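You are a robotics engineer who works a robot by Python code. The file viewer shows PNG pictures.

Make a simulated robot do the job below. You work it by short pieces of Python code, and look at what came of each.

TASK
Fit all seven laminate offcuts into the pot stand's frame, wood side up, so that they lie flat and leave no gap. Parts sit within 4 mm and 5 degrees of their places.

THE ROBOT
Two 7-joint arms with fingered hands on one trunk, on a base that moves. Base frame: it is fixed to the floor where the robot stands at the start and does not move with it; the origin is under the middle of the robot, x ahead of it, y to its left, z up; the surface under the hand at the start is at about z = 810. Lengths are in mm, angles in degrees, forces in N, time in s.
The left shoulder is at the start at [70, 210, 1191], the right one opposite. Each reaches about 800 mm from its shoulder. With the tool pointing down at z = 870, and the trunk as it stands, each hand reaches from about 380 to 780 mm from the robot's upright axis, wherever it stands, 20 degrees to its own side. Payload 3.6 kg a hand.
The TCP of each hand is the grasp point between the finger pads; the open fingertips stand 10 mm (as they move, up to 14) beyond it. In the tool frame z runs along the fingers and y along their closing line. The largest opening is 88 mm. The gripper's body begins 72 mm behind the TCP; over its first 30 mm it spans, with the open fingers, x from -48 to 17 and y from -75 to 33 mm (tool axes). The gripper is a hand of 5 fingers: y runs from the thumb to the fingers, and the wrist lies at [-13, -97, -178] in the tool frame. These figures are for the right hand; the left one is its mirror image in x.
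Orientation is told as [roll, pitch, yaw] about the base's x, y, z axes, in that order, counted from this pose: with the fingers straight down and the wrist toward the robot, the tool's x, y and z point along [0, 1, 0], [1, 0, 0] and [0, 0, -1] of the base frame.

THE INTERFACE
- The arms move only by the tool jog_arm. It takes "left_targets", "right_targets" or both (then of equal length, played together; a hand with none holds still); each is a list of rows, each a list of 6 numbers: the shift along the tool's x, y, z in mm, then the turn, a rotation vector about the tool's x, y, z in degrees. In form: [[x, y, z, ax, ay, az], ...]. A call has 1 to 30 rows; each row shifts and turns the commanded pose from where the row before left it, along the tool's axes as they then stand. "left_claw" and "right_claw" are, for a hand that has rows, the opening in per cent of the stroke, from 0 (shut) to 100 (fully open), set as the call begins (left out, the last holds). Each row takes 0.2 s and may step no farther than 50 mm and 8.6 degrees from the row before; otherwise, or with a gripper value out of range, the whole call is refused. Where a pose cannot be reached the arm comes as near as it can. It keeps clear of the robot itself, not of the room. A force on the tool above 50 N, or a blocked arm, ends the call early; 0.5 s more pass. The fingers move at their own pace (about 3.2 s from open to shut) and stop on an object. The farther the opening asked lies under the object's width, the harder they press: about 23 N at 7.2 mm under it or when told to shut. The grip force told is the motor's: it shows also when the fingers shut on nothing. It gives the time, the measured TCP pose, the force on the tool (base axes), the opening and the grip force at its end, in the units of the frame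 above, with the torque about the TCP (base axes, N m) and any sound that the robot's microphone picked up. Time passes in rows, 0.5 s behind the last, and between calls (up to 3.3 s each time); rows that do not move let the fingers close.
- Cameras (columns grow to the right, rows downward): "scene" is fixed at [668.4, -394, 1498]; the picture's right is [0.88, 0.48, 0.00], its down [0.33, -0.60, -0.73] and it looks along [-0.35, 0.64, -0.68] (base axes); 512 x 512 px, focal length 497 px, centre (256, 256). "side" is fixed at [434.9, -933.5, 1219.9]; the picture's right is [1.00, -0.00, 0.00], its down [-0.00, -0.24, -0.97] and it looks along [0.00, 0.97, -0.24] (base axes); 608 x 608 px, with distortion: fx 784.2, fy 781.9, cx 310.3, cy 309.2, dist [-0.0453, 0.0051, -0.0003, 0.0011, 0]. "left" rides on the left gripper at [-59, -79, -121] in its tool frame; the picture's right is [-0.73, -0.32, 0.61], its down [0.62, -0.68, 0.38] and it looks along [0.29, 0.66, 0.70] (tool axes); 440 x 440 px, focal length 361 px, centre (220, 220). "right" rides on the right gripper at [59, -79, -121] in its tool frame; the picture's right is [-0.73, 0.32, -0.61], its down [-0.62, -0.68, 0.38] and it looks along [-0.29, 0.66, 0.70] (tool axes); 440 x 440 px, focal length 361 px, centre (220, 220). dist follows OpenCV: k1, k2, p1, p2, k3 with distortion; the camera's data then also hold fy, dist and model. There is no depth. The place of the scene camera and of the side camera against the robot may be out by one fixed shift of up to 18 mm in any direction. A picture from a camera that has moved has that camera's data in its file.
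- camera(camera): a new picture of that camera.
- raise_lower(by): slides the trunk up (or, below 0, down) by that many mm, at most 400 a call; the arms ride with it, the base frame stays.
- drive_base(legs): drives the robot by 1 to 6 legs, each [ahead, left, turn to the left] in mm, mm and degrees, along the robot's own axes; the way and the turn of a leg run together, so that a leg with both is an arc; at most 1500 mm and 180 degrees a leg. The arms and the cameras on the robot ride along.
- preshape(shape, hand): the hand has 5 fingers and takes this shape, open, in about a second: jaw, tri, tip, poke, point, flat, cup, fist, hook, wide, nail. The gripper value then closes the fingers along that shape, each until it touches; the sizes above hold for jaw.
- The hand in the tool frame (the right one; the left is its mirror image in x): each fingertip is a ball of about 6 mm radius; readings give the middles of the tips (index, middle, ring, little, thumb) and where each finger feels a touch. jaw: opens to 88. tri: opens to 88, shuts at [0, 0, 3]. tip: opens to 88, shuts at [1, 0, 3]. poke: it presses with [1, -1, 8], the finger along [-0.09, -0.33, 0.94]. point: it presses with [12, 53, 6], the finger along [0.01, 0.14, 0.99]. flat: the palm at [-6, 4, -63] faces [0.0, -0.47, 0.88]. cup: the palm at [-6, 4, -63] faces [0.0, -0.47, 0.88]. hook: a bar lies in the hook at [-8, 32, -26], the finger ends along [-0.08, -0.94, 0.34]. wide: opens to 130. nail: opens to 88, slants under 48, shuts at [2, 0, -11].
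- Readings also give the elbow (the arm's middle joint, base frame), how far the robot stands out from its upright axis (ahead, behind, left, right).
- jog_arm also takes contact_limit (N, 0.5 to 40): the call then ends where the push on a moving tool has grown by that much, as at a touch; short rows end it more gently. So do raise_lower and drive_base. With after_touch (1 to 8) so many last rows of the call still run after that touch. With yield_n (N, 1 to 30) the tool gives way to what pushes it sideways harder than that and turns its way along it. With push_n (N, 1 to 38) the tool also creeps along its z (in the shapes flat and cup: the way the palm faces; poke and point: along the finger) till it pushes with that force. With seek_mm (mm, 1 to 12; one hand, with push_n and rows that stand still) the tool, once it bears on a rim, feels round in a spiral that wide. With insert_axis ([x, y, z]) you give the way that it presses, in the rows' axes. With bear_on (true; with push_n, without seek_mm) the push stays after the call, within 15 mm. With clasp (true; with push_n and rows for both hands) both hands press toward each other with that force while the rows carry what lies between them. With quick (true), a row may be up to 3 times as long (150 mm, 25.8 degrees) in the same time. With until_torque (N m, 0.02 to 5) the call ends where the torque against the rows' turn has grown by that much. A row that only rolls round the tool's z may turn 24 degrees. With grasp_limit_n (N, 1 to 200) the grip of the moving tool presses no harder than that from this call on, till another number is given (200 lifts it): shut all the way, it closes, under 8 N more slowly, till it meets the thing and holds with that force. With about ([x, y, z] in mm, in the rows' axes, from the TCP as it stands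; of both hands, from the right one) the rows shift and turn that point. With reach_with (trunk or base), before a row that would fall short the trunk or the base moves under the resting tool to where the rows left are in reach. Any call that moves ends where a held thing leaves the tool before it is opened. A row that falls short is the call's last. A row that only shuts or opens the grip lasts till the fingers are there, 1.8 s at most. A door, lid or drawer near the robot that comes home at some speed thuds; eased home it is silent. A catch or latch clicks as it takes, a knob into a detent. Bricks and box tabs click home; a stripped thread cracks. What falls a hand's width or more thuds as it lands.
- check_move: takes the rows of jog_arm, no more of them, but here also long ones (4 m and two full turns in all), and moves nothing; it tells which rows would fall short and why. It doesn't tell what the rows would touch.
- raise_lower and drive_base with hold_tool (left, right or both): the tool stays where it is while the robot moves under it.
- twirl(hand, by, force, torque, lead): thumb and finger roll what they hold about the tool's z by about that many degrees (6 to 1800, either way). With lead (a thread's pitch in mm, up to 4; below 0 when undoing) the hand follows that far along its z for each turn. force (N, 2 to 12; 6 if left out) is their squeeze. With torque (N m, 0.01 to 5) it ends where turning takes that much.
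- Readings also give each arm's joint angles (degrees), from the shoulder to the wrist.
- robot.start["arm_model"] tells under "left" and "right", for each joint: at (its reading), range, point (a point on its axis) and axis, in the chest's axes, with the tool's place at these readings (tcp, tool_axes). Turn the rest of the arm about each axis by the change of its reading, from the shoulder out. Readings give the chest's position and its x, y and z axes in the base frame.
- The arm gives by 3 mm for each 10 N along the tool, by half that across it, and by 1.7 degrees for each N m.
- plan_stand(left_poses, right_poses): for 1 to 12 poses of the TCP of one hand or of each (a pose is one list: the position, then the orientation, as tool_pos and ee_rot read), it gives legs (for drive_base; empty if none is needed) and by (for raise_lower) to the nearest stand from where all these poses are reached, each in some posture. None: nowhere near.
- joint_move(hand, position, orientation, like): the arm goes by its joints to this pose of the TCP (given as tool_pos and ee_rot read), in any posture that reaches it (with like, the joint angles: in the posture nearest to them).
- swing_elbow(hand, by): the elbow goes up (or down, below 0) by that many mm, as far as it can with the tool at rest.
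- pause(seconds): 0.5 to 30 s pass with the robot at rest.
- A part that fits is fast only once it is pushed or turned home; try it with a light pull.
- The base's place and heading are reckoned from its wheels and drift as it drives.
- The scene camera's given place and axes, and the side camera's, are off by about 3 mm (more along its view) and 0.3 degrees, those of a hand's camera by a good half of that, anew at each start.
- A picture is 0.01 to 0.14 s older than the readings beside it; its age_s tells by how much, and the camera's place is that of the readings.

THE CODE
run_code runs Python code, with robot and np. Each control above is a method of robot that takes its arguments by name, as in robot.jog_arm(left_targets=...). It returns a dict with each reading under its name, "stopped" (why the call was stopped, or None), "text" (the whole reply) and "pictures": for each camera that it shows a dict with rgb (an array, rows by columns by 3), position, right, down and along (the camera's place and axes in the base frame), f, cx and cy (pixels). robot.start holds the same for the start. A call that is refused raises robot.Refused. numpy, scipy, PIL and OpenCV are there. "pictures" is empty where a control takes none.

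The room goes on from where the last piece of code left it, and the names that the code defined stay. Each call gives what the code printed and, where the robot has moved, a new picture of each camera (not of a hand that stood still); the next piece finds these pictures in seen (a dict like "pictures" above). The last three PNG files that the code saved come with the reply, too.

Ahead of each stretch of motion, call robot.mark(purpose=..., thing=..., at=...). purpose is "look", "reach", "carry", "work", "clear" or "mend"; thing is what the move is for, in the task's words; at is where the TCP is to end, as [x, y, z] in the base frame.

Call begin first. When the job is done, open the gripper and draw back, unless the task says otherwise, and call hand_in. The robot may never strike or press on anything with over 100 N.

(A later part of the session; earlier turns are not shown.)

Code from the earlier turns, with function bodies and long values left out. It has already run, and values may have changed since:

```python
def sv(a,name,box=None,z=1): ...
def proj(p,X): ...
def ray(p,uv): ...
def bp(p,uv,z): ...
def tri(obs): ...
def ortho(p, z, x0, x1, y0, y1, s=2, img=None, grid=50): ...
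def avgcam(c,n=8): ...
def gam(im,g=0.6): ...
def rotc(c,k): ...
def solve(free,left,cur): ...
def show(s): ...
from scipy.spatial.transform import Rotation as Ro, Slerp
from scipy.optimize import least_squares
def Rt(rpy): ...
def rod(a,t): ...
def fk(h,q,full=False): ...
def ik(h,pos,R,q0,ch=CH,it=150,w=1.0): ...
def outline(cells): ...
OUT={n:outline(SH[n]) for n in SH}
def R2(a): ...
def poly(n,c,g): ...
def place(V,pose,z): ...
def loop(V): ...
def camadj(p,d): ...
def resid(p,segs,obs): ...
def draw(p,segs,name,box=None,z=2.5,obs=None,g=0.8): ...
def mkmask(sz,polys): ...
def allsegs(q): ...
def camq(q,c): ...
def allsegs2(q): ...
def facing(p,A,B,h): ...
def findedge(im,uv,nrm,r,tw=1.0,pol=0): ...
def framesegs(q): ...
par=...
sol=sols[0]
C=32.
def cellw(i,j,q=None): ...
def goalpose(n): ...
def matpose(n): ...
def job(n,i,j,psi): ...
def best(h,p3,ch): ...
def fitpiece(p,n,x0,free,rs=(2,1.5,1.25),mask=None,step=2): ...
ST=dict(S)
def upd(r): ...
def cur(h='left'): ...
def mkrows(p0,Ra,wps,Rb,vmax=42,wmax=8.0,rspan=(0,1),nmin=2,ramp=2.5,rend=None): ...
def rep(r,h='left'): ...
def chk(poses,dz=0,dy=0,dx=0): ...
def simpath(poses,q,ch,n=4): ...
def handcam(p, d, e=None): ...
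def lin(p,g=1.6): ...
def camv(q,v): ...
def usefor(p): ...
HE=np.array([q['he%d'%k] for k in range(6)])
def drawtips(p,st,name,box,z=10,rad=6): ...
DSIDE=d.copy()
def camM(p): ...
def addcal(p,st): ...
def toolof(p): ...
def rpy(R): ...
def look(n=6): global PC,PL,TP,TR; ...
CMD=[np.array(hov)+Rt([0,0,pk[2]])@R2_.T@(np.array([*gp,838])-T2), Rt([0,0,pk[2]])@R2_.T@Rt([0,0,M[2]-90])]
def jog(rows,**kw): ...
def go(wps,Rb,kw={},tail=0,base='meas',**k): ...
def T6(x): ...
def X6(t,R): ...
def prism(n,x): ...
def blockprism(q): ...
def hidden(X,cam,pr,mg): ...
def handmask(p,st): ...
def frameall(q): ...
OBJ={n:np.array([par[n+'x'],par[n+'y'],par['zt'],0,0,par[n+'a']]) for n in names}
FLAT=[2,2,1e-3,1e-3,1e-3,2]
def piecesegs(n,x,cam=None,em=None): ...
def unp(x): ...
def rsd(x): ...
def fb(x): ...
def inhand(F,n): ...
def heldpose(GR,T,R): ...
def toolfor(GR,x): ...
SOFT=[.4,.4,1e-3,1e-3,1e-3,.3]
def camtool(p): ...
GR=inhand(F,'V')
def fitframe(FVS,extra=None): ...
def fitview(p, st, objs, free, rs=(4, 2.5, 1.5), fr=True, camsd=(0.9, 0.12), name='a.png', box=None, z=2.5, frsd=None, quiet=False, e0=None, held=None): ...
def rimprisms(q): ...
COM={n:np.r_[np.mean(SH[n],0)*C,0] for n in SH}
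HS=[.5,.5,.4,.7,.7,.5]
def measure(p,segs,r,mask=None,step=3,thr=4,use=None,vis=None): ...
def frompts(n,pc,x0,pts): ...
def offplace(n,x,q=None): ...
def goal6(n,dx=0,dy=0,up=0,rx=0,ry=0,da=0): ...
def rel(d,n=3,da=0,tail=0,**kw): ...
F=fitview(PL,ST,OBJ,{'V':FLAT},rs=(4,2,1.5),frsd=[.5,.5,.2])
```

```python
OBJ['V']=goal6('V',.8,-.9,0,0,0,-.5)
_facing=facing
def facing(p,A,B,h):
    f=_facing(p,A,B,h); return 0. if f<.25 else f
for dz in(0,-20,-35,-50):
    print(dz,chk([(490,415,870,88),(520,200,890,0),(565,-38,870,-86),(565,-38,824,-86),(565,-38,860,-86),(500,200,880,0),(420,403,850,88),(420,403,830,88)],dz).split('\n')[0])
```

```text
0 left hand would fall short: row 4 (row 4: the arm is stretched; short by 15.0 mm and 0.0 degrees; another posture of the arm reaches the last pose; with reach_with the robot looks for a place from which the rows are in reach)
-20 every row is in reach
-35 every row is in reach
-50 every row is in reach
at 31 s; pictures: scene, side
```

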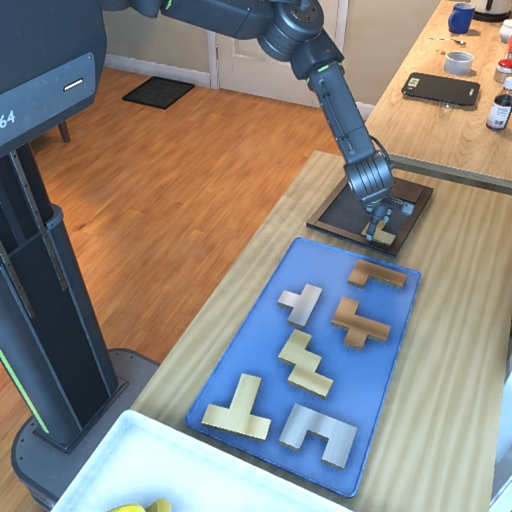

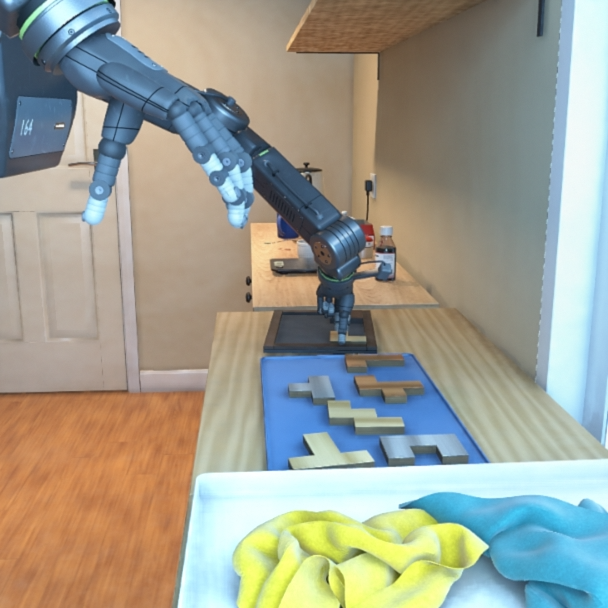

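```python
def mark(p,thing,at): robot.mark(purpose=p,thing=thing,at=[round(float(v),1) for v in at])
def letgo(claw,thing,up=18):
    mark('clear',thing,CMD[0]+[0,0,up])
    rows=[[0.]*6]+mkrows(CMD[0],CMD[1],[CMD[0]+[0,0,up]],CMD[1],vmax=10,ramp=3,rend=1)
    return jog(rows,left_claw=claw)
def grasp_pt(n,loc,dpsi):
    x=OBJ[n]; return np.r_[x[:2]+R2(x[5])@np.array(loc,float),par['zt']],Rt([0,0,x[5]+dpsi])
r=letgo(74,'small corner laminate offcut')
F=fitview(PL,ST,OBJ,{'V':FLAT},frsd=[.5,.5,.2],name='b.png'); OBJ['V']=F['o']['V']; FV2=(PL,dict(ST),{'V':OBJ['V']})
gp,Rg=grasp_pt('U',(32,32),-90)
mark('reach','U-shaped laminate offcut',gp)
TURN=-1
r=go([CMD[0]+[5,-40,35],gp+[-5,40,62],gp+[0,0,52]],Rg,dict(left_claw=50),base='cmd',wmax=8.35,ramp=2)
assert not r['stopped']
z0=ST['chest position'][2]; r=upd(robot.raise_lower(by=-30)); CMD[0][2]-=30; rep(r); look()
F=fitview(PL,ST,OBJ,{'U':FLAT,'W':SOFT,'T':SOFT},fr=False,rs=(7,3,1.5))
```

```text
t 33.4 stopped: None
{'tool_pos': [491.9, 415.7, 850.4], 'ee_rot': [1.1, 0.4, 88.0], 'ft_force': [-0.3, -0.5, -0.9], 'moment': [-0.01, -0.01, 0.04], 'opening': 64.5, 'gripper_force': 0.0, 'shape': 'tri', 'fingertips': [[-6.7, 39.3, 2.7], [7.6, 38.0, 3.3], [20.8, -4.9, -48.6], [31.6, -5.2, -53.4], [-0.3, -39.9, 1.4]], 'joint angles': [68.7, 48.1, -111.2, 76.6, 51.7, -75.5, 136.2], 'elbow': [276.0, 418.2, 1218.5]} chest [2.3, -0.6, 1308.0] {"left joints allow a turn about the tool's z of": [180.0, -60.0]}
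tool by cam [491.78 415.43 850.9 ] [ 1.09  0.47 88.07] | read [491.9, 415.7, 850.4] [1.1, 0.4, 88.0] | cam spread [0. 0. 0.]
cam-cmd [1.12 0.45 0.3 ] [ 0.2   0.32 -0.28]
cam corr [ 0.25 -0.76 -0.92  0.09 -0.06  0.03] {'V': (143, 0.13), '#': (272, 0.1)}
  tool [492.13 414.82 850.04] [ 1.03  0.38 88.1 ]  - cmd [ 1.47 -0.15 -0.56] [ 0.14  0.23 -0.26]
  V [518.06 430.23 828.9    0.     0.   177.36] d [ 0.12  0.2  -0.    0.    0.   -0.19] sd [0.44 0.46 0.   0.   0.   0.16] | off place [ 0.94 -0.87 -0.   -0.   -0.   -0.71]
  frame d [-0.09  0.22  0.02]
22 rows; aim [564.95 -37.71 876.79] [  0.     0.   -85.82]
t 38.6 stopped: None
{'tool_pos': [566.2, -37.3, 875.4], 'ee_rot': [-0.1, -0.2, -86.0], 'ft_force': [-0.2, 0.9, 0.2], 'moment': [0.0, 0.0, -0.03], 'opening': 44.0, 'gripper_force': 0.0, 'shape': 'tri', 'fingertips': [[-6.6, 27.8, 3.0], [7.3, 28.0, 3.3], [21.5, -6.1, -46.3], [31.7, -7.4, -52.4], [0.4, -28.2, 2.2]], 'joint angles': [78.5, -0.8, -136.3, 42.4, -9.6, 35.9, 93.5], 'elbow': [367.7, 188.1, 1224.0]} chest [1.6, -1.8, 1307.0] {"left joints allow a turn about the tool's z of": [10.0, -30.0]}
tool by cam [564.56 -37.78 875.19] [ -0.24  -0.17 -85.89] | read [566.2, -37.3, 875.4] [-0.1, -0.2, -86.0] | cam spread [0. 0. 0.]
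cam-cmd [-0.39 -0.08 -1.59] [-0.24 -0.17 -0.06]
t 39.8 stopped: None
{'tool_pos': [564.1, -38.5, 847.4], 'ee_rot': [0.0, -0.2, -85.9], 'ft_force': [0.2, -1.0, -0.1], 'moment': [0.02, 0.02, 0.0], 'opening': 44.0, 'gripper_force': 0.1, 'shape': 'tri', 'fingertips': [[-6.6, 27.8, 3.0], [7.3, 28.0, 3.3], [21.5, -6.1, -46.3], [31.7, -7.4, -52.4], [0.4, -28.2, 2.2]], 'joint angles': [78.4, -0.5, -135.2, 42.8, -11.3, 35.7, 94.4], 'elbow': [366.1, 186.1, 1194.9]} chest [1.5, -3.4, 1278.6] {}
tool by cam [563.64 -39.04 846.83] [ -0.14  -0.19 -85.92] | read [564.1, -38.5, 847.4] [0.0, -0.2, -85.9] | cam spread [0. 0. 0.]
cam corr [-0.54  0.42 -0.24 -0.   -0.04 -0.05] {'W': (61, 0.04), 'T': (147, 0.11), 'U': (173, 0.1)}
  tool [563.12 -38.67 846.63] [ -0.1   -0.2  -85.96]  - cmd [-1.83 -0.96 -0.15] [-0.1  -0.2  -0.14]
  U [535.49 -72.44 824.79   0.    -0.     4.16] d [ 0.12 -0.48 -0.    0.   -0.   -0.02] sd [0.29 0.32 0.   0.   0.   0.16]
  W [472.2   20.98 824.79   0.     0.     0.6 ] d [ 0.02  0.23 -0.    0.    0.    0.03] sd [0.29 0.3  0.   0.   0.   0.19]
  T [ 423.41 -100.29  824.79    0.      0.     12.98] d [ 0.08 -0.3   0.    0.    0.   -0.  ] sd [0.3  0.31 0.   0.   0.   0.16]
at 40 s; pictures: scene, right, left, side, b.png, a.png
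```

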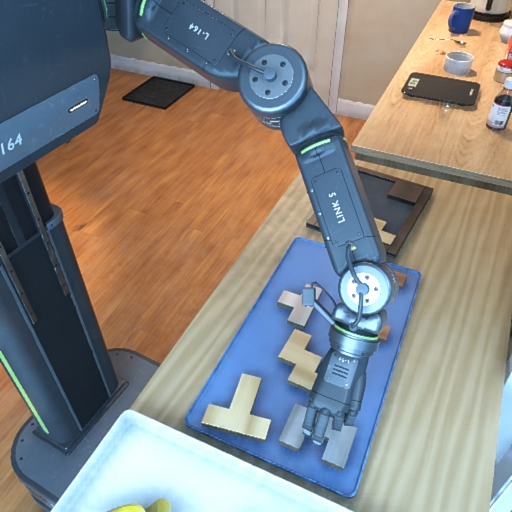

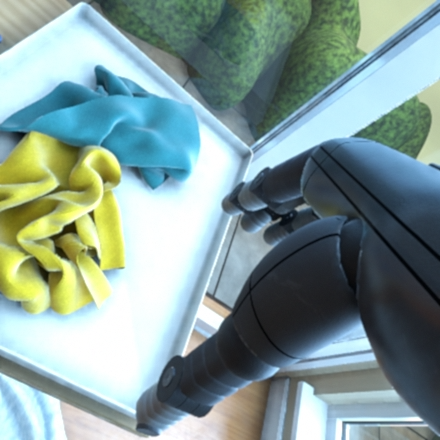

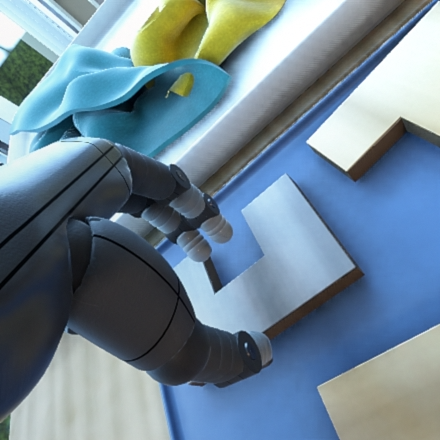

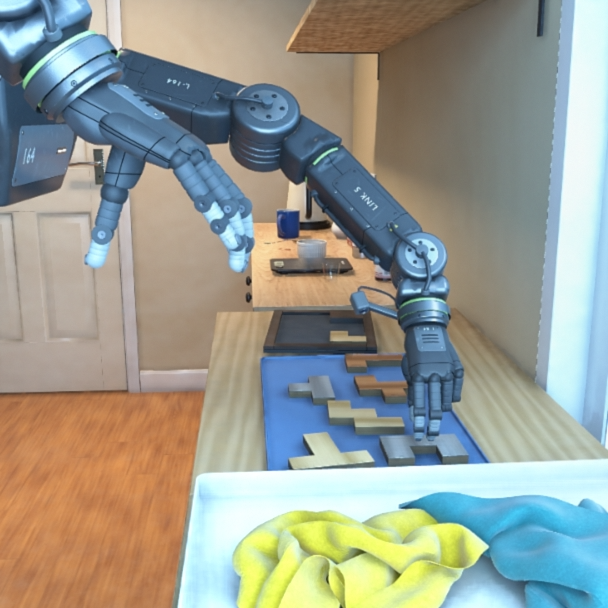

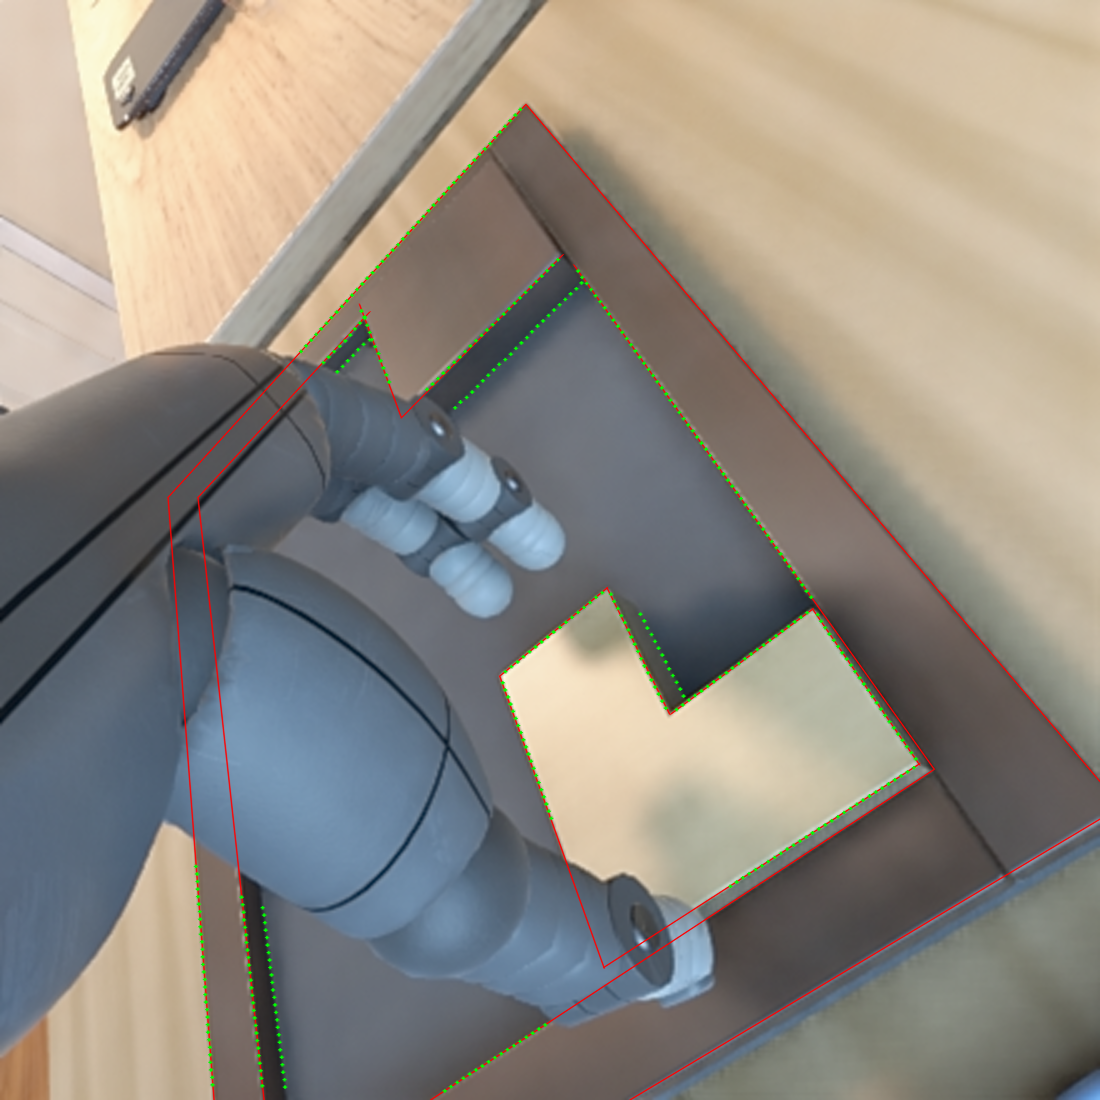

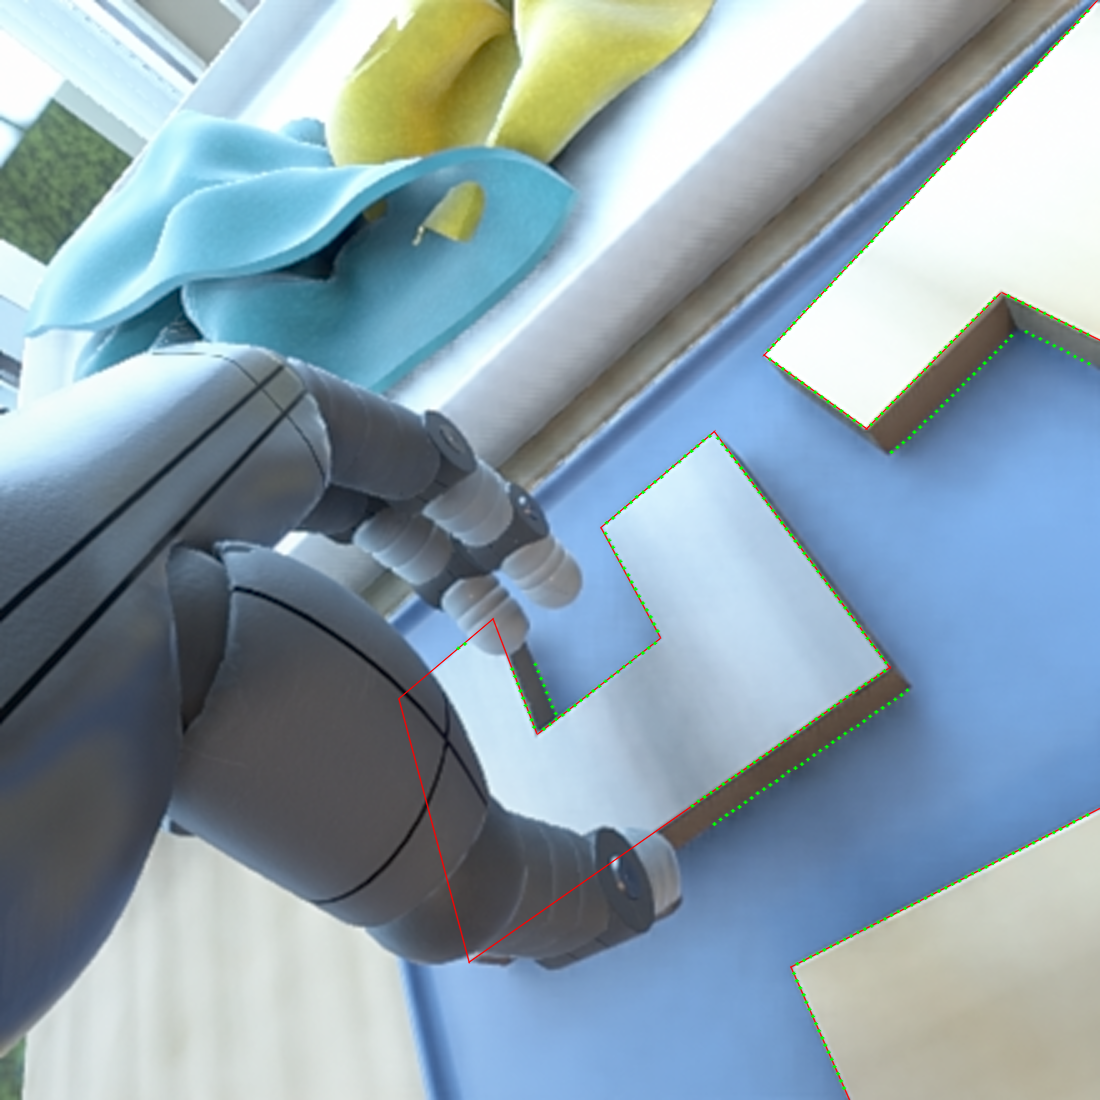

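```python
OBJ.update(F['o']); gp,Rg=grasp_pt('U',(32,32),-90)
txt=chk([(565,-38,824,-86),(565,-38,850,-86),(500,200,880,0),(420,403,850,88),(420,403,830,88)]).split('\n')[0]; print(txt)
assert txt.startswith('every')
def aim(T,R,F,k=.5):
    # command that should bring the measured tool to T, R: allow for part of the present tracking error
    e=F['tool'][0]-CMD[0]; er=Ro.from_matrix(F['tool'][1]@CMD[1].T).as_rotvec()
    return T-k*e,Ro.from_rotvec(-k*er).as_matrix()@R
T,R=aim(gp+[0,0,-.2],Rg,F)
r=go([T],R,base='cmd',vmax=8,ramp=1.5,rend=3)
F=fitview(PL,ST,OBJ,{'U':SOFT},fr=False,rs=(7,3,1.5))
```

```text
every row is in reach
5 rows; aim [566.   -37.72 824.66] [  0.05   0.1  -85.77]
t 42.0 stopped: None
{'tool_pos': [565.2, -39.0, 823.6], 'ee_rot': [0.3, -0.1, -85.9], 'ft_force': [0.2, 0.1, -0.3], 'moment': [-0.03, 0.01, 0.02], 'opening': 44.0, 'gripper_force': 0.0, 'shape': 'tri', 'fingertips': [[-6.6, 27.8, 3.0], [7.2, 27.6, 2.4], [21.5, -6.1, -46.3], [31.7, -7.4, -52.4], [0.4, -28.2, 2.2]], 'joint angles': [71.4, -1.4, -126.6, 34.4, -22.6, 39.0, 95.9], 'elbow': [355.2, 181.0, 1164.8]} chest [1.7, -3.6, 1278.7] {"left joints allow a turn about the tool's z of": [0.0, -30.0]}
tool by cam [565.25 -38.38 823.83] [  0.13   0.15 -86.01] | read [565.2, -39.0, 823.6] [0.3, -0.1, -85.9] | cam spread [0. 0. 0.]
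cam-cmd [-0.75 -0.66 -0.83] [ 0.09  0.05 -0.23]
cam corr [-1.52 -0.21 -0.76 -0.04 -0.12  0.01] {'W': (74, 0.1), 'T': (164, 0.12), 'U': (155, 0.17)}
  tool [563.99 -38.68 823.27] [  0.25   0.09 -86.  ]  - cmd [-2.01 -0.96 -1.39] [ 0.21 -0.   -0.23]
  U [535.45 -72.45 824.79   0.     0.     4.06] d [-0.04 -0.01 -0.    0.    0.   -0.09] sd [0.09 0.08 0.   0.   0.   0.13]
at 42 s; pictures: scene, left, side, a.png
```

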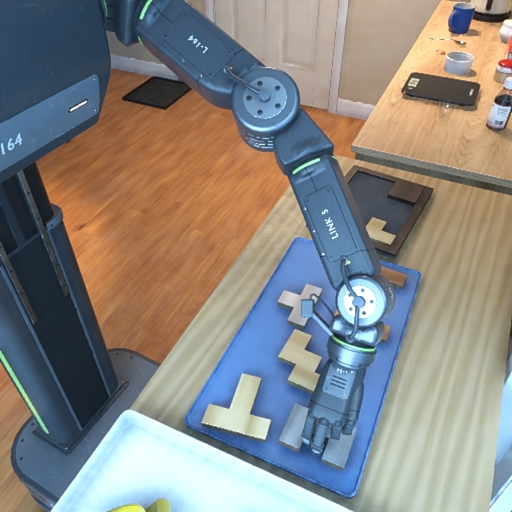

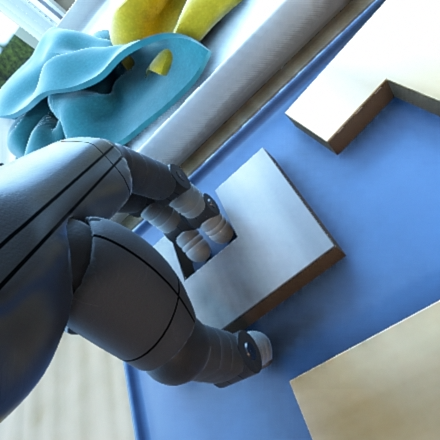

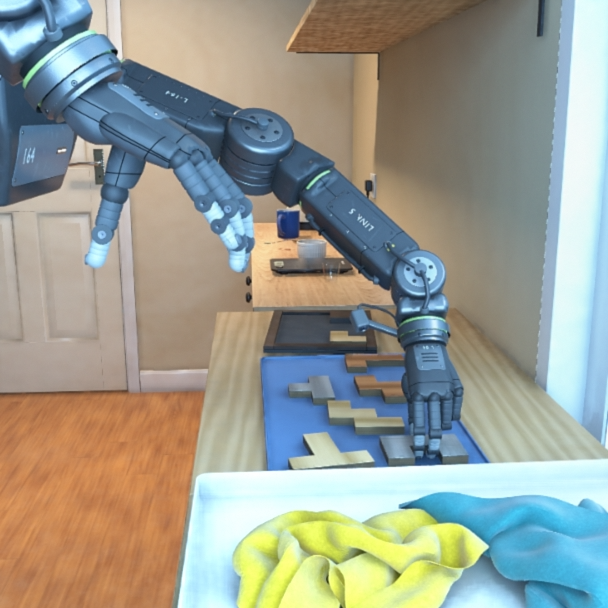

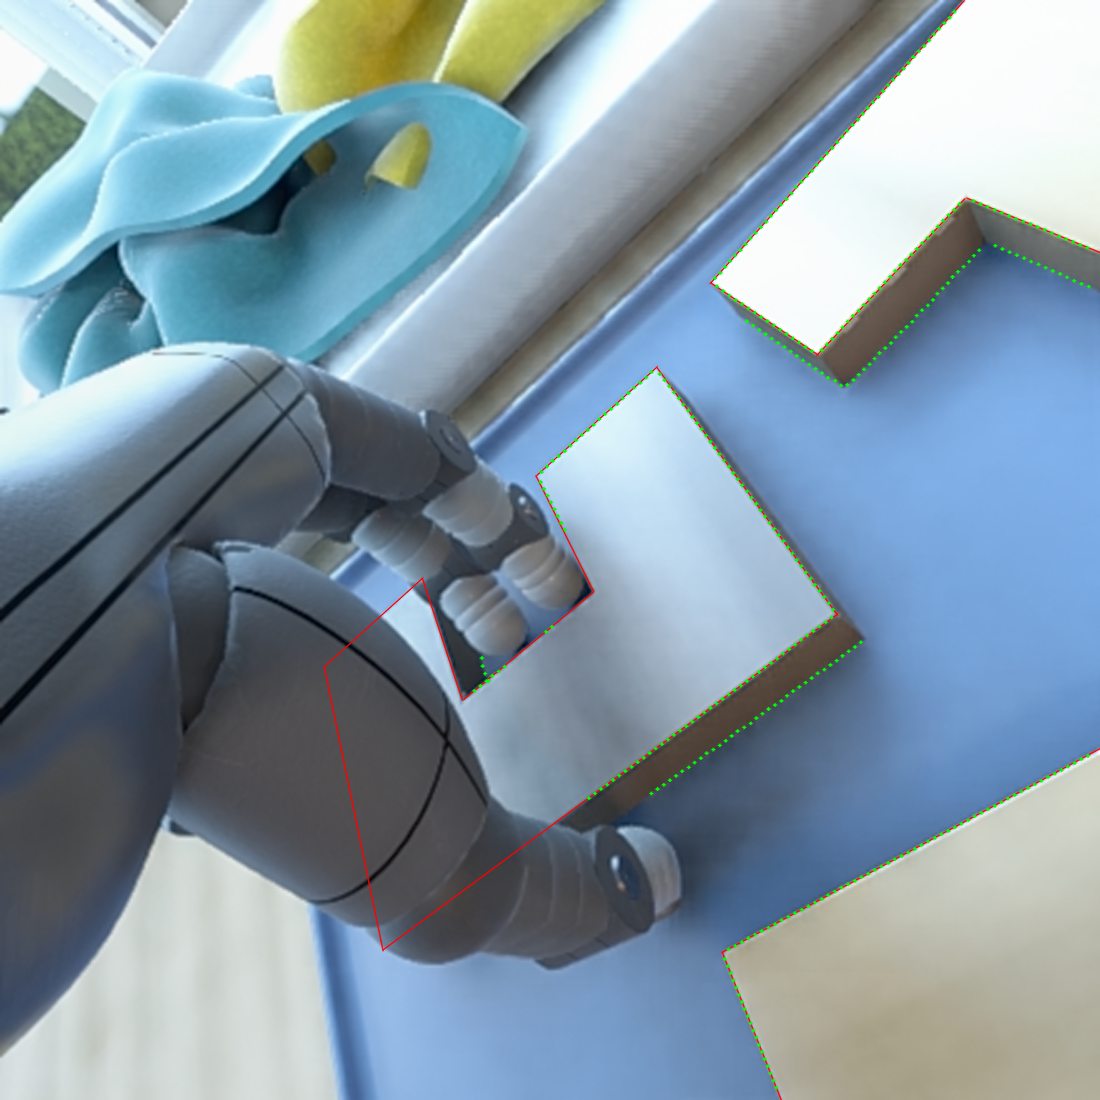

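```python
def brow(d): return [float(v) for v in CMD[1].T@np.array(d,float)]+[0.,0.,0.]
r=jog([brow([.6,.3,1.1]),[0.]*6,[0.]*6,[0.]*6],left_claw=23,grasp_limit_n=9)
def gripped(n):
    global GR,F
    F=fitview(PL,ST,OBJ,{n:FLAT},fr=False,rs=(7,3,1.5)); OBJ[n]=F['o'][n]; GR=inhand(F,n); print('in hand',X6(*GR).round(2))
    F2=fitview(PL,ST,OBJ,{n:HS},fr=False,name=None,e0=F['e'],held=(n,GR),quiet=True); print('as held',X6(*inhand(F2,n)).round(2))
gripped('U')
```

```text
t 43.3 stopped: None
{'tool_pos': [566.1, -38.7, 826.0], 'ee_rot': [0.3, -0.1, -85.9], 'ft_force': [0.7, -0.1, 0.0], 'mean force': [-0.1, 0.01, -0.23], 'moment': [0.01, 0.02, -0.01], 'opening': 28.1, 'gripper_force': 9.3, 'shape': 'tri', 'fingertips': [[-6.8, 20.2, 3.6], [7.2, 19.9, 3.3], [20.9, -6.5, -51.2], [30.1, -6.9, -56.9], [-1.1, -18.8, 1.8]], 'touch': [[-7.1, 16.2, 2.8], [7.1, 16.2, 2.7], None, None, [-0.2, -14.6, 2.4]], 'joint angles': [71.6, -1.2, -126.6, 34.7, -22.6, 38.9, 96.0], 'elbow': [355.7, 180.7, 1163.1]} chest [1.7, -3.6, 1278.7] {"left joints allow a turn about the tool's z of": [0.0, -30.0]}
tool by cam [564.64 -37.8  825.18] [  0.17   0.14 -85.92] | read [566.1, -38.7, 826.0] [0.3, -0.1, -85.9] | cam spread [0. 0. 0.]
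cam-cmd [-1.97 -0.37 -0.58] [ 0.12  0.04 -0.15]
cam corr [-0.72 -0.01 -1.04 -0.02 -0.18 -0.03] {'W': (75, 0.09), 'T': (163, 0.13), 'U': (132, 0.2)}
  tool [564.26 -37.87 824.37] [  0.35   0.11 -85.95]  - cmd [-2.34 -0.45 -1.4 ] [ 0.3   0.01 -0.18]
  U [535.22 -72.98 824.79   0.     0.     3.46] d [-0.27 -0.54 -0.    0.    0.   -0.69] sd [0.1  0.08 0.   0.   0.   0.16]
in hand [-31.45  32.97  -0.67 179.89  -0.35   0.59]
as held [-31.41  33.15  -0.42 179.91  -0.61   0.65]
at 43 s; pictures: scene, left, side, a.png
```

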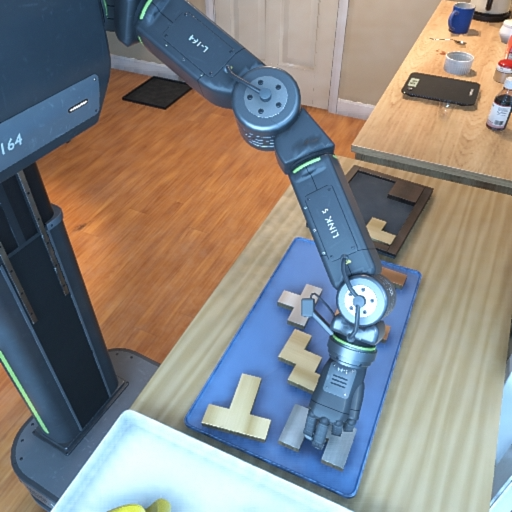

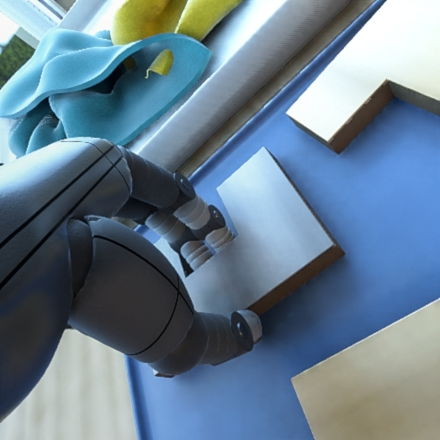

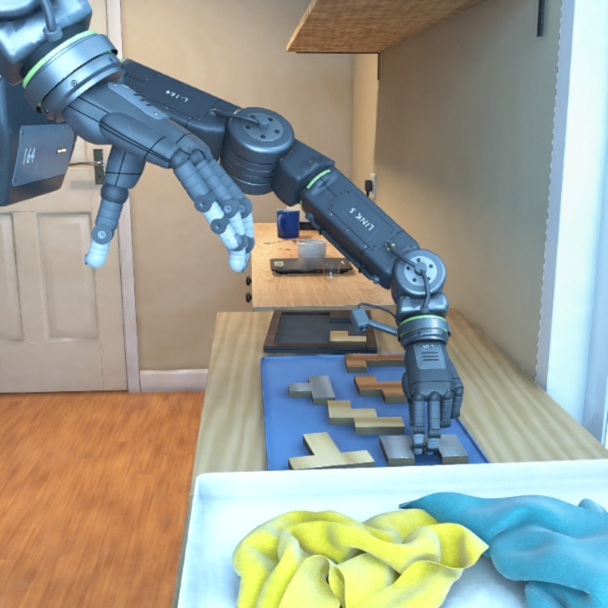

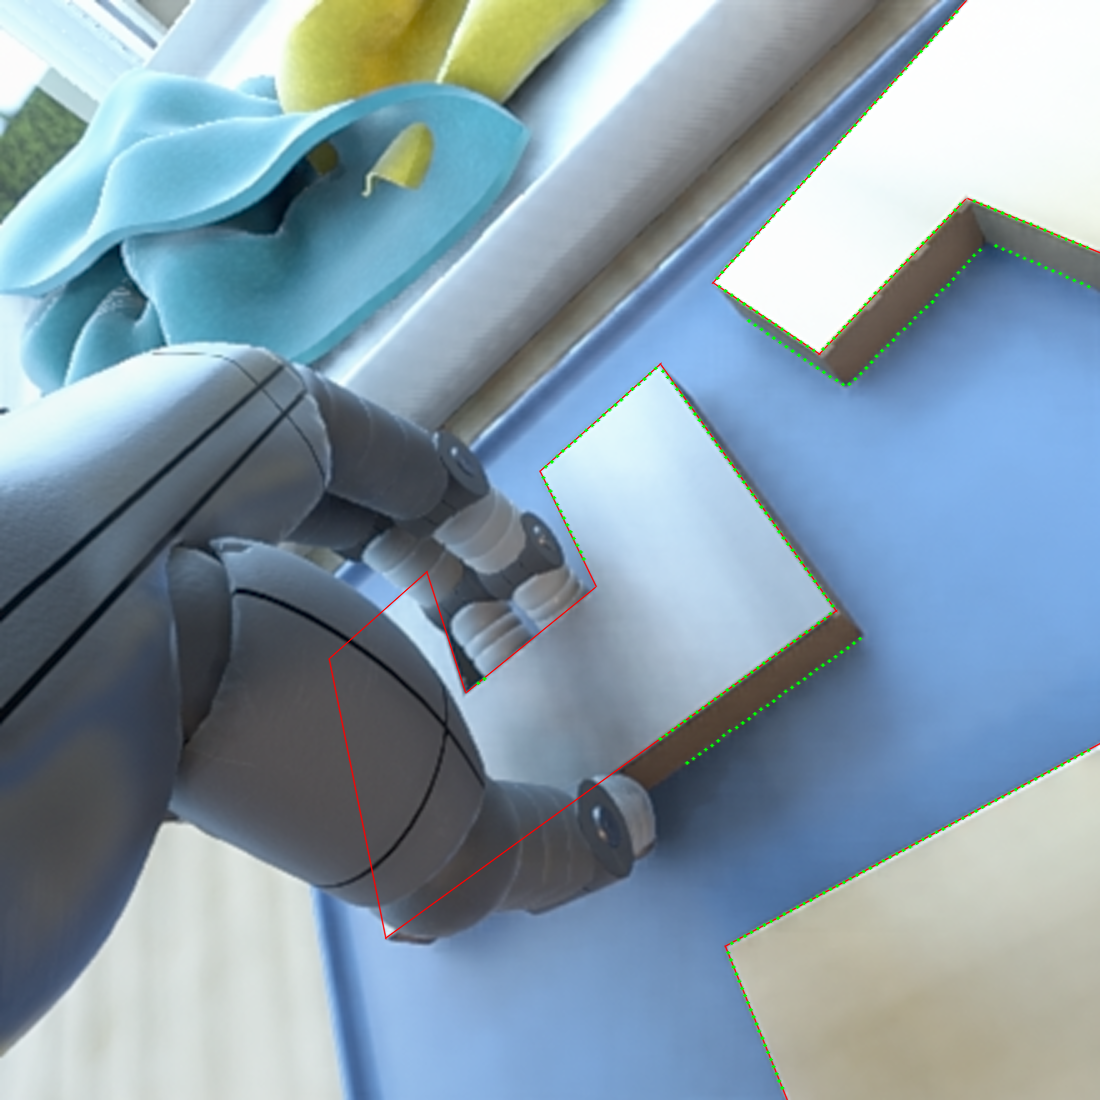

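```python
NM=dict(V='small corner laminate offcut',U='U-shaped laminate offcut',F='F-shaped laminate offcut',T='large T laminate offcut',t='small T laminate offcut',W='stair-shaped laminate offcut',L='L-shaped laminate offcut')
def carry(n,x,via=None,hi=862,**k):
    T,R=toolfor(GR,x); mark('carry',NM[n],toolfor(GR,goal6(n,0,0,3))[0])
    rows=[brow([0,0,d]) for d in(2,4.5,7.5)]; p=CMD[0]+[0,0,14]; u=(T-p)*[1,1,0]; u/=np.linalg.norm(u)
    w=[np.r_[(p+u*15)[:2],hi]]+([np.r_[via,hi]] if via else [])+[np.r_[(T-u*20)[:2],hi],T]
    rows+=mkrows(p,CMD[1],w,R,**{**dict(rspan=(.03,.96),vmax=35,wmax=8.35,ramp=2,rend=3),**k})
    txt=robot.check_move(left_targets=rows)['text'].split('\n')[0]; print(len(rows),txt); assert txt.startswith('every')
    return jog(rows)
TURN=1
r=carry('U',goal6('U',0,.8,16),via=(500,200))
F=fitview(PL,ST,OBJ,{'U':HS,'V':SOFT},held=('U',GR),rs=(6,3,1.5))
```

```text
27 every row is in reach
t 50.4 stopped: None
{'tool_pos': [422.4, 402.2, 843.9], 'ee_rot': [0.6, 0.2, 88.5], 'ft_force': [0.4, 0.7, -0.6], 'moment': [0.0, 0.03, -0.04], 'opening': 28.0, 'gripper_force': 9.0, 'shape': 'tri', 'fingertips': [[-6.8, 20.2, 3.6], [7.2, 19.9, 3.3], [20.8, -4.8, -54.2], [30.7, -4.9, -57.9], [-1.1, -18.8, 1.8]], 'touch': [[-7.3, 15.9, 3.5], [7.3, 16.3, 2.6], None, None, [0.0, -15.1, 1.4]], 'joint angles': [79.0, 56.5, -125.1, 99.2, 50.2, -78.8, 150.2], 'elbow': [253.2, 452.4, 1227.1]} chest [2.9, 0.4, 1276.7] {"left joints allow a turn about the tool's z of": [360.0, -50.0]}
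tool by cam [420.7  402.57 843.4 ] [ 0.46  0.2  88.45] | read [422.4, 402.2, 843.9] [0.6, 0.2, 88.5] | cam spread [0. 0. 0.]
cam-cmd [-0.13  0.66 -1.09] [ 0.11  0.09 -0.2 ]
cam corr [ 0.53 -0.06 -0.55  0.15  0.06  0.03] {'V': (108, 0.07), 'U': (135, 0.38), '#': (399, 0.19)}
  tool [421.06 402.79 843.11] [ 0.52  0.06 88.48]  - cmd [ 0.23  0.88 -1.37] [ 0.17 -0.05 -0.16]
  U [453.67 434.21 842.51   0.47  -1.48 177.65] d [ 0.29 -0.7  -0.96  0.52 -1.31 -0.24] sd [0.11 0.23 0.27 0.26 0.47 0.3 ] | off place [ 0.5   1.13 14.59 -0.42  1.5  -0.39]
  V [517.83 430.   828.9    0.     0.   177.46] d [-0.23 -0.23 -0.    0.    0.    0.09] sd [0.11 0.12 0.   0.   0.   0.15] | off place [ 0.66 -0.9  -0.   -0.   -0.   -0.59]
at 50 s; pictures: scene, left, side, a.png
```

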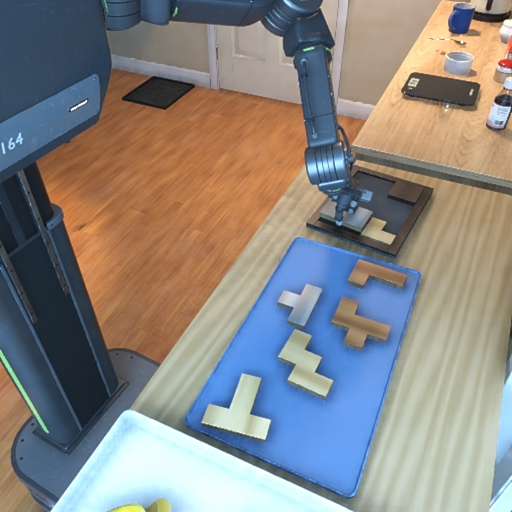

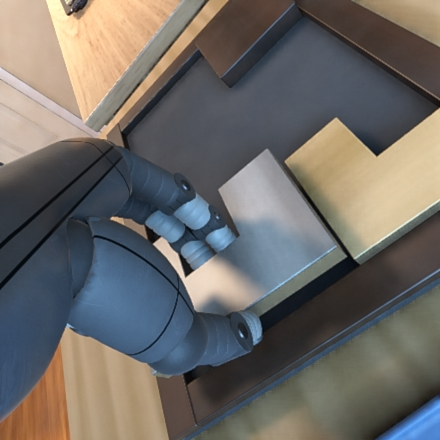

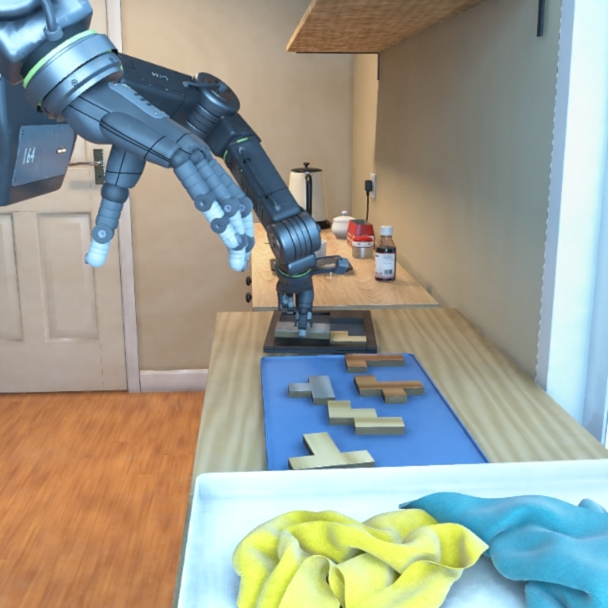

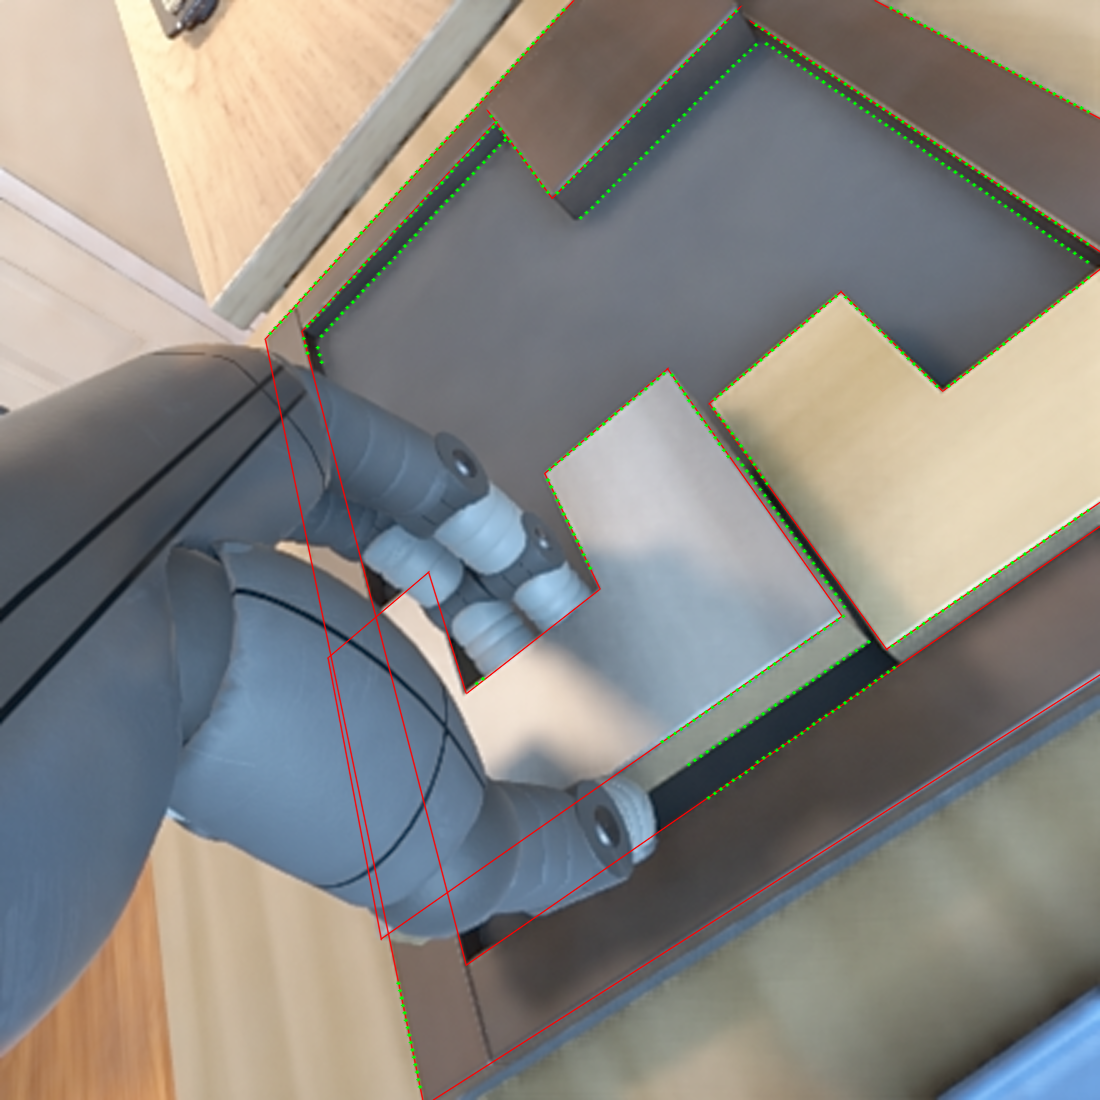

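```python
SRC='''
def fitview(p,st,objs,free,rs=(4,2.5,1.5),fr=True,camsd=(.9,.12),name='a.png',box=None,z=2.5,frsd=None,quiet=False,e0=None,held=None):
    mask=handmask(p,st); fn=list(free); x=np.zeros(6+6*len(fn)+3)
    sig=np.r_[[camsd[0]]*3,[camsd[1]]*3,np.ravel([free[n] for n in fn]),frsd or [1e-3]*3]
    if e0 is not None: x[:6]=e0/sig[:6]
    act=list(objs); img=gam(p['rgb'],.8)
    def unpack(x):
        x=x*sig; o=dict(objs); q=dict(par); q['fx']+=x[-3];q['fy']+=x[-2];q['fa']+=x[-1]
        for k,n in enumerate(fn):
            d=x[6+6*k:12+6*k]
            if held and n==held[0]:
                Q=Ro.from_rotvec(np.radians(d[3:])).as_matrix(); c=np.array([0,0,3.])
                o[n]=heldpose((Q@(held[1][0]-c)+c+d[:3],Q@held[1][1]),*toolof(camadj(p,x[:6])))
            else: o[n]=o[n]+d
        sg={n:piecesegs(n,o[n],p['position']) for n in act}
        if fr: sg['#']=frameall(q)
        return handcam(p,HE,x[:6]),o,sg,q
    for r in rs:
        act=list(objs)
        pc,o,sg,q=unpack(x); prs={n:prism(n,o[n]) for n in o}; prs['#']=blockprism(q); ob={}
        for k,pr_ in enumerate(rimprisms(q)): prs['r%d'%k]=pr_
        for n in sg:
            nt=len(sg[n])//2
            def use(si,A,B):
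                f=facing(pc,A,B,6 if n=='#' and si%nt<4 else 12)
                if n=='#' and 4<=si%nt<8: return None if si>=nt else 1 if f==0 else None
                if si>=nt: return (1 if n=='#' else 0) if (f>3+r and r<3) else None
                return 0 if f<.3 else (-1 if f>2.5 else None)
            vis=lambda X,si:not any(hidden(X,pc['position'],prs[m],-.6 if (m==n or (n=='#' and m[0]=='r')) else 1.0) for m in prs)
            b=measure(dict(pc,rgb=img),sg[n],r,mask,use=use,vis=vis,thr=2.2)
            if len(b): ob[n]=b
        act=[n for n in objs if n in ob]
        def f(x):
            pc,o,sg,q=unpack(x); out=[x]
            for n in ob:
                si=ob[n][:,0].astype(int); e=resid(pc,sg[n],ob[n])/np.where(si>=len(sg[n])//2,.8,.5)
                out.append(np.sign(e)*np.sqrt(np.log1p(e**2) if r<3 else 2*(np.sqrt(1+e**2)-1))*np.minimum(1,np.sqrt(5/np.bincount(si)[si])))
            return np.concatenate(out)
        rr=least_squares(f,x,max_nfev=30); x=rr.x
    act=list(objs)
    pc,o,sg,q=unpack(x); sd=np.sqrt(np.diag(np.linalg.inv(rr.jac.T@rr.jac)))*sig
    tool=toolof(camadj(p,(x*sig)[:6]))
    if not quiet:
        print('cam corr',(x*sig)[:6].round(2),{n:(len(ob[n]),round(float(np.median(abs(resid(pc,sg[n],ob[n])))),2)) for n in ob})
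        print('  tool',tool[0].round(2),rpy(tool[1]).round(2),' - cmd',(tool[0]-CMD[0]).round(2),(rpy(tool[1])-rpy(CMD[1])).round(2))
        for k,n in enumerate(fn): print(' ',n,'d',(x*sig)[6+6*k:12+6*k].round(2),'sd',sd[6+6*k:12+6*k].round(2),*(('| off place',offplace(n,o[n],q).round(2)) if o[n][1]>350 else (o[n].round(2),)))
        if frsd: print('  frame d',(x*sig)[-3:].round(2))
    if name: draw(pc,[s for n in sg for s in sg[n][:len(sg[n])//2]],name,box,z,np.vstack(list(ob.values())),g=.7)
    return dict(pc=pc,o=o,e=(x*sig)[:6],tool=tool,ob=ob,sg=sg,q=q)
'''
exec(SRC)
HS=[.3,.25,.35,1.,4.,.6]
F=fitview(PL,ST,OBJ,{'U':HS,'V':SOFT},held=('U',GR),rs=(2.5,1.5,1.2),e0=F['e'],box=(140,110,400,400),z=4)
def sideview(F,n,name='b.png',box=(260,295,390,365)):
    ps=camadj(robot.camera(camera='side')['pictures']['side'],DSIDE); s=piecesegs(n,F['o'][n]); draw(ps,s[:len(s)//2]+framesegs(par)[4:8],name,box,9)
sideview(F,'U'); sv(gam(PL['rgb'],.7),'c.png',(200,130,380,330),6)
```

```text
cam corr [ 0.49 -0.03 -0.52  0.14  0.05  0.03] {'V': (134, 0.07), 'U': (132, 0.14), '#': (399, 0.19)}
  tool [421.05 402.8  843.12] [ 0.51  0.07 88.47]  - cmd [ 0.22  0.89 -1.36] [ 0.16 -0.04 -0.17]
  U d [ 0.09 -0.11  0.29  0.24  2.1   0.21] sd [0.09 0.17 0.25 0.24 0.41 0.2 ] | off place [ 0.32  1.6  14.32 -0.14  2.26 -0.37]
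  V d [-0.28 -0.2  -0.    0.    0.    0.12] sd [0.12 0.14 0.   0.   0.   0.15] | off place [ 0.61 -0.88 -0.   -0.   -0.   -0.57]
at 50 s; pictures: a.png, b.png, c.png
```

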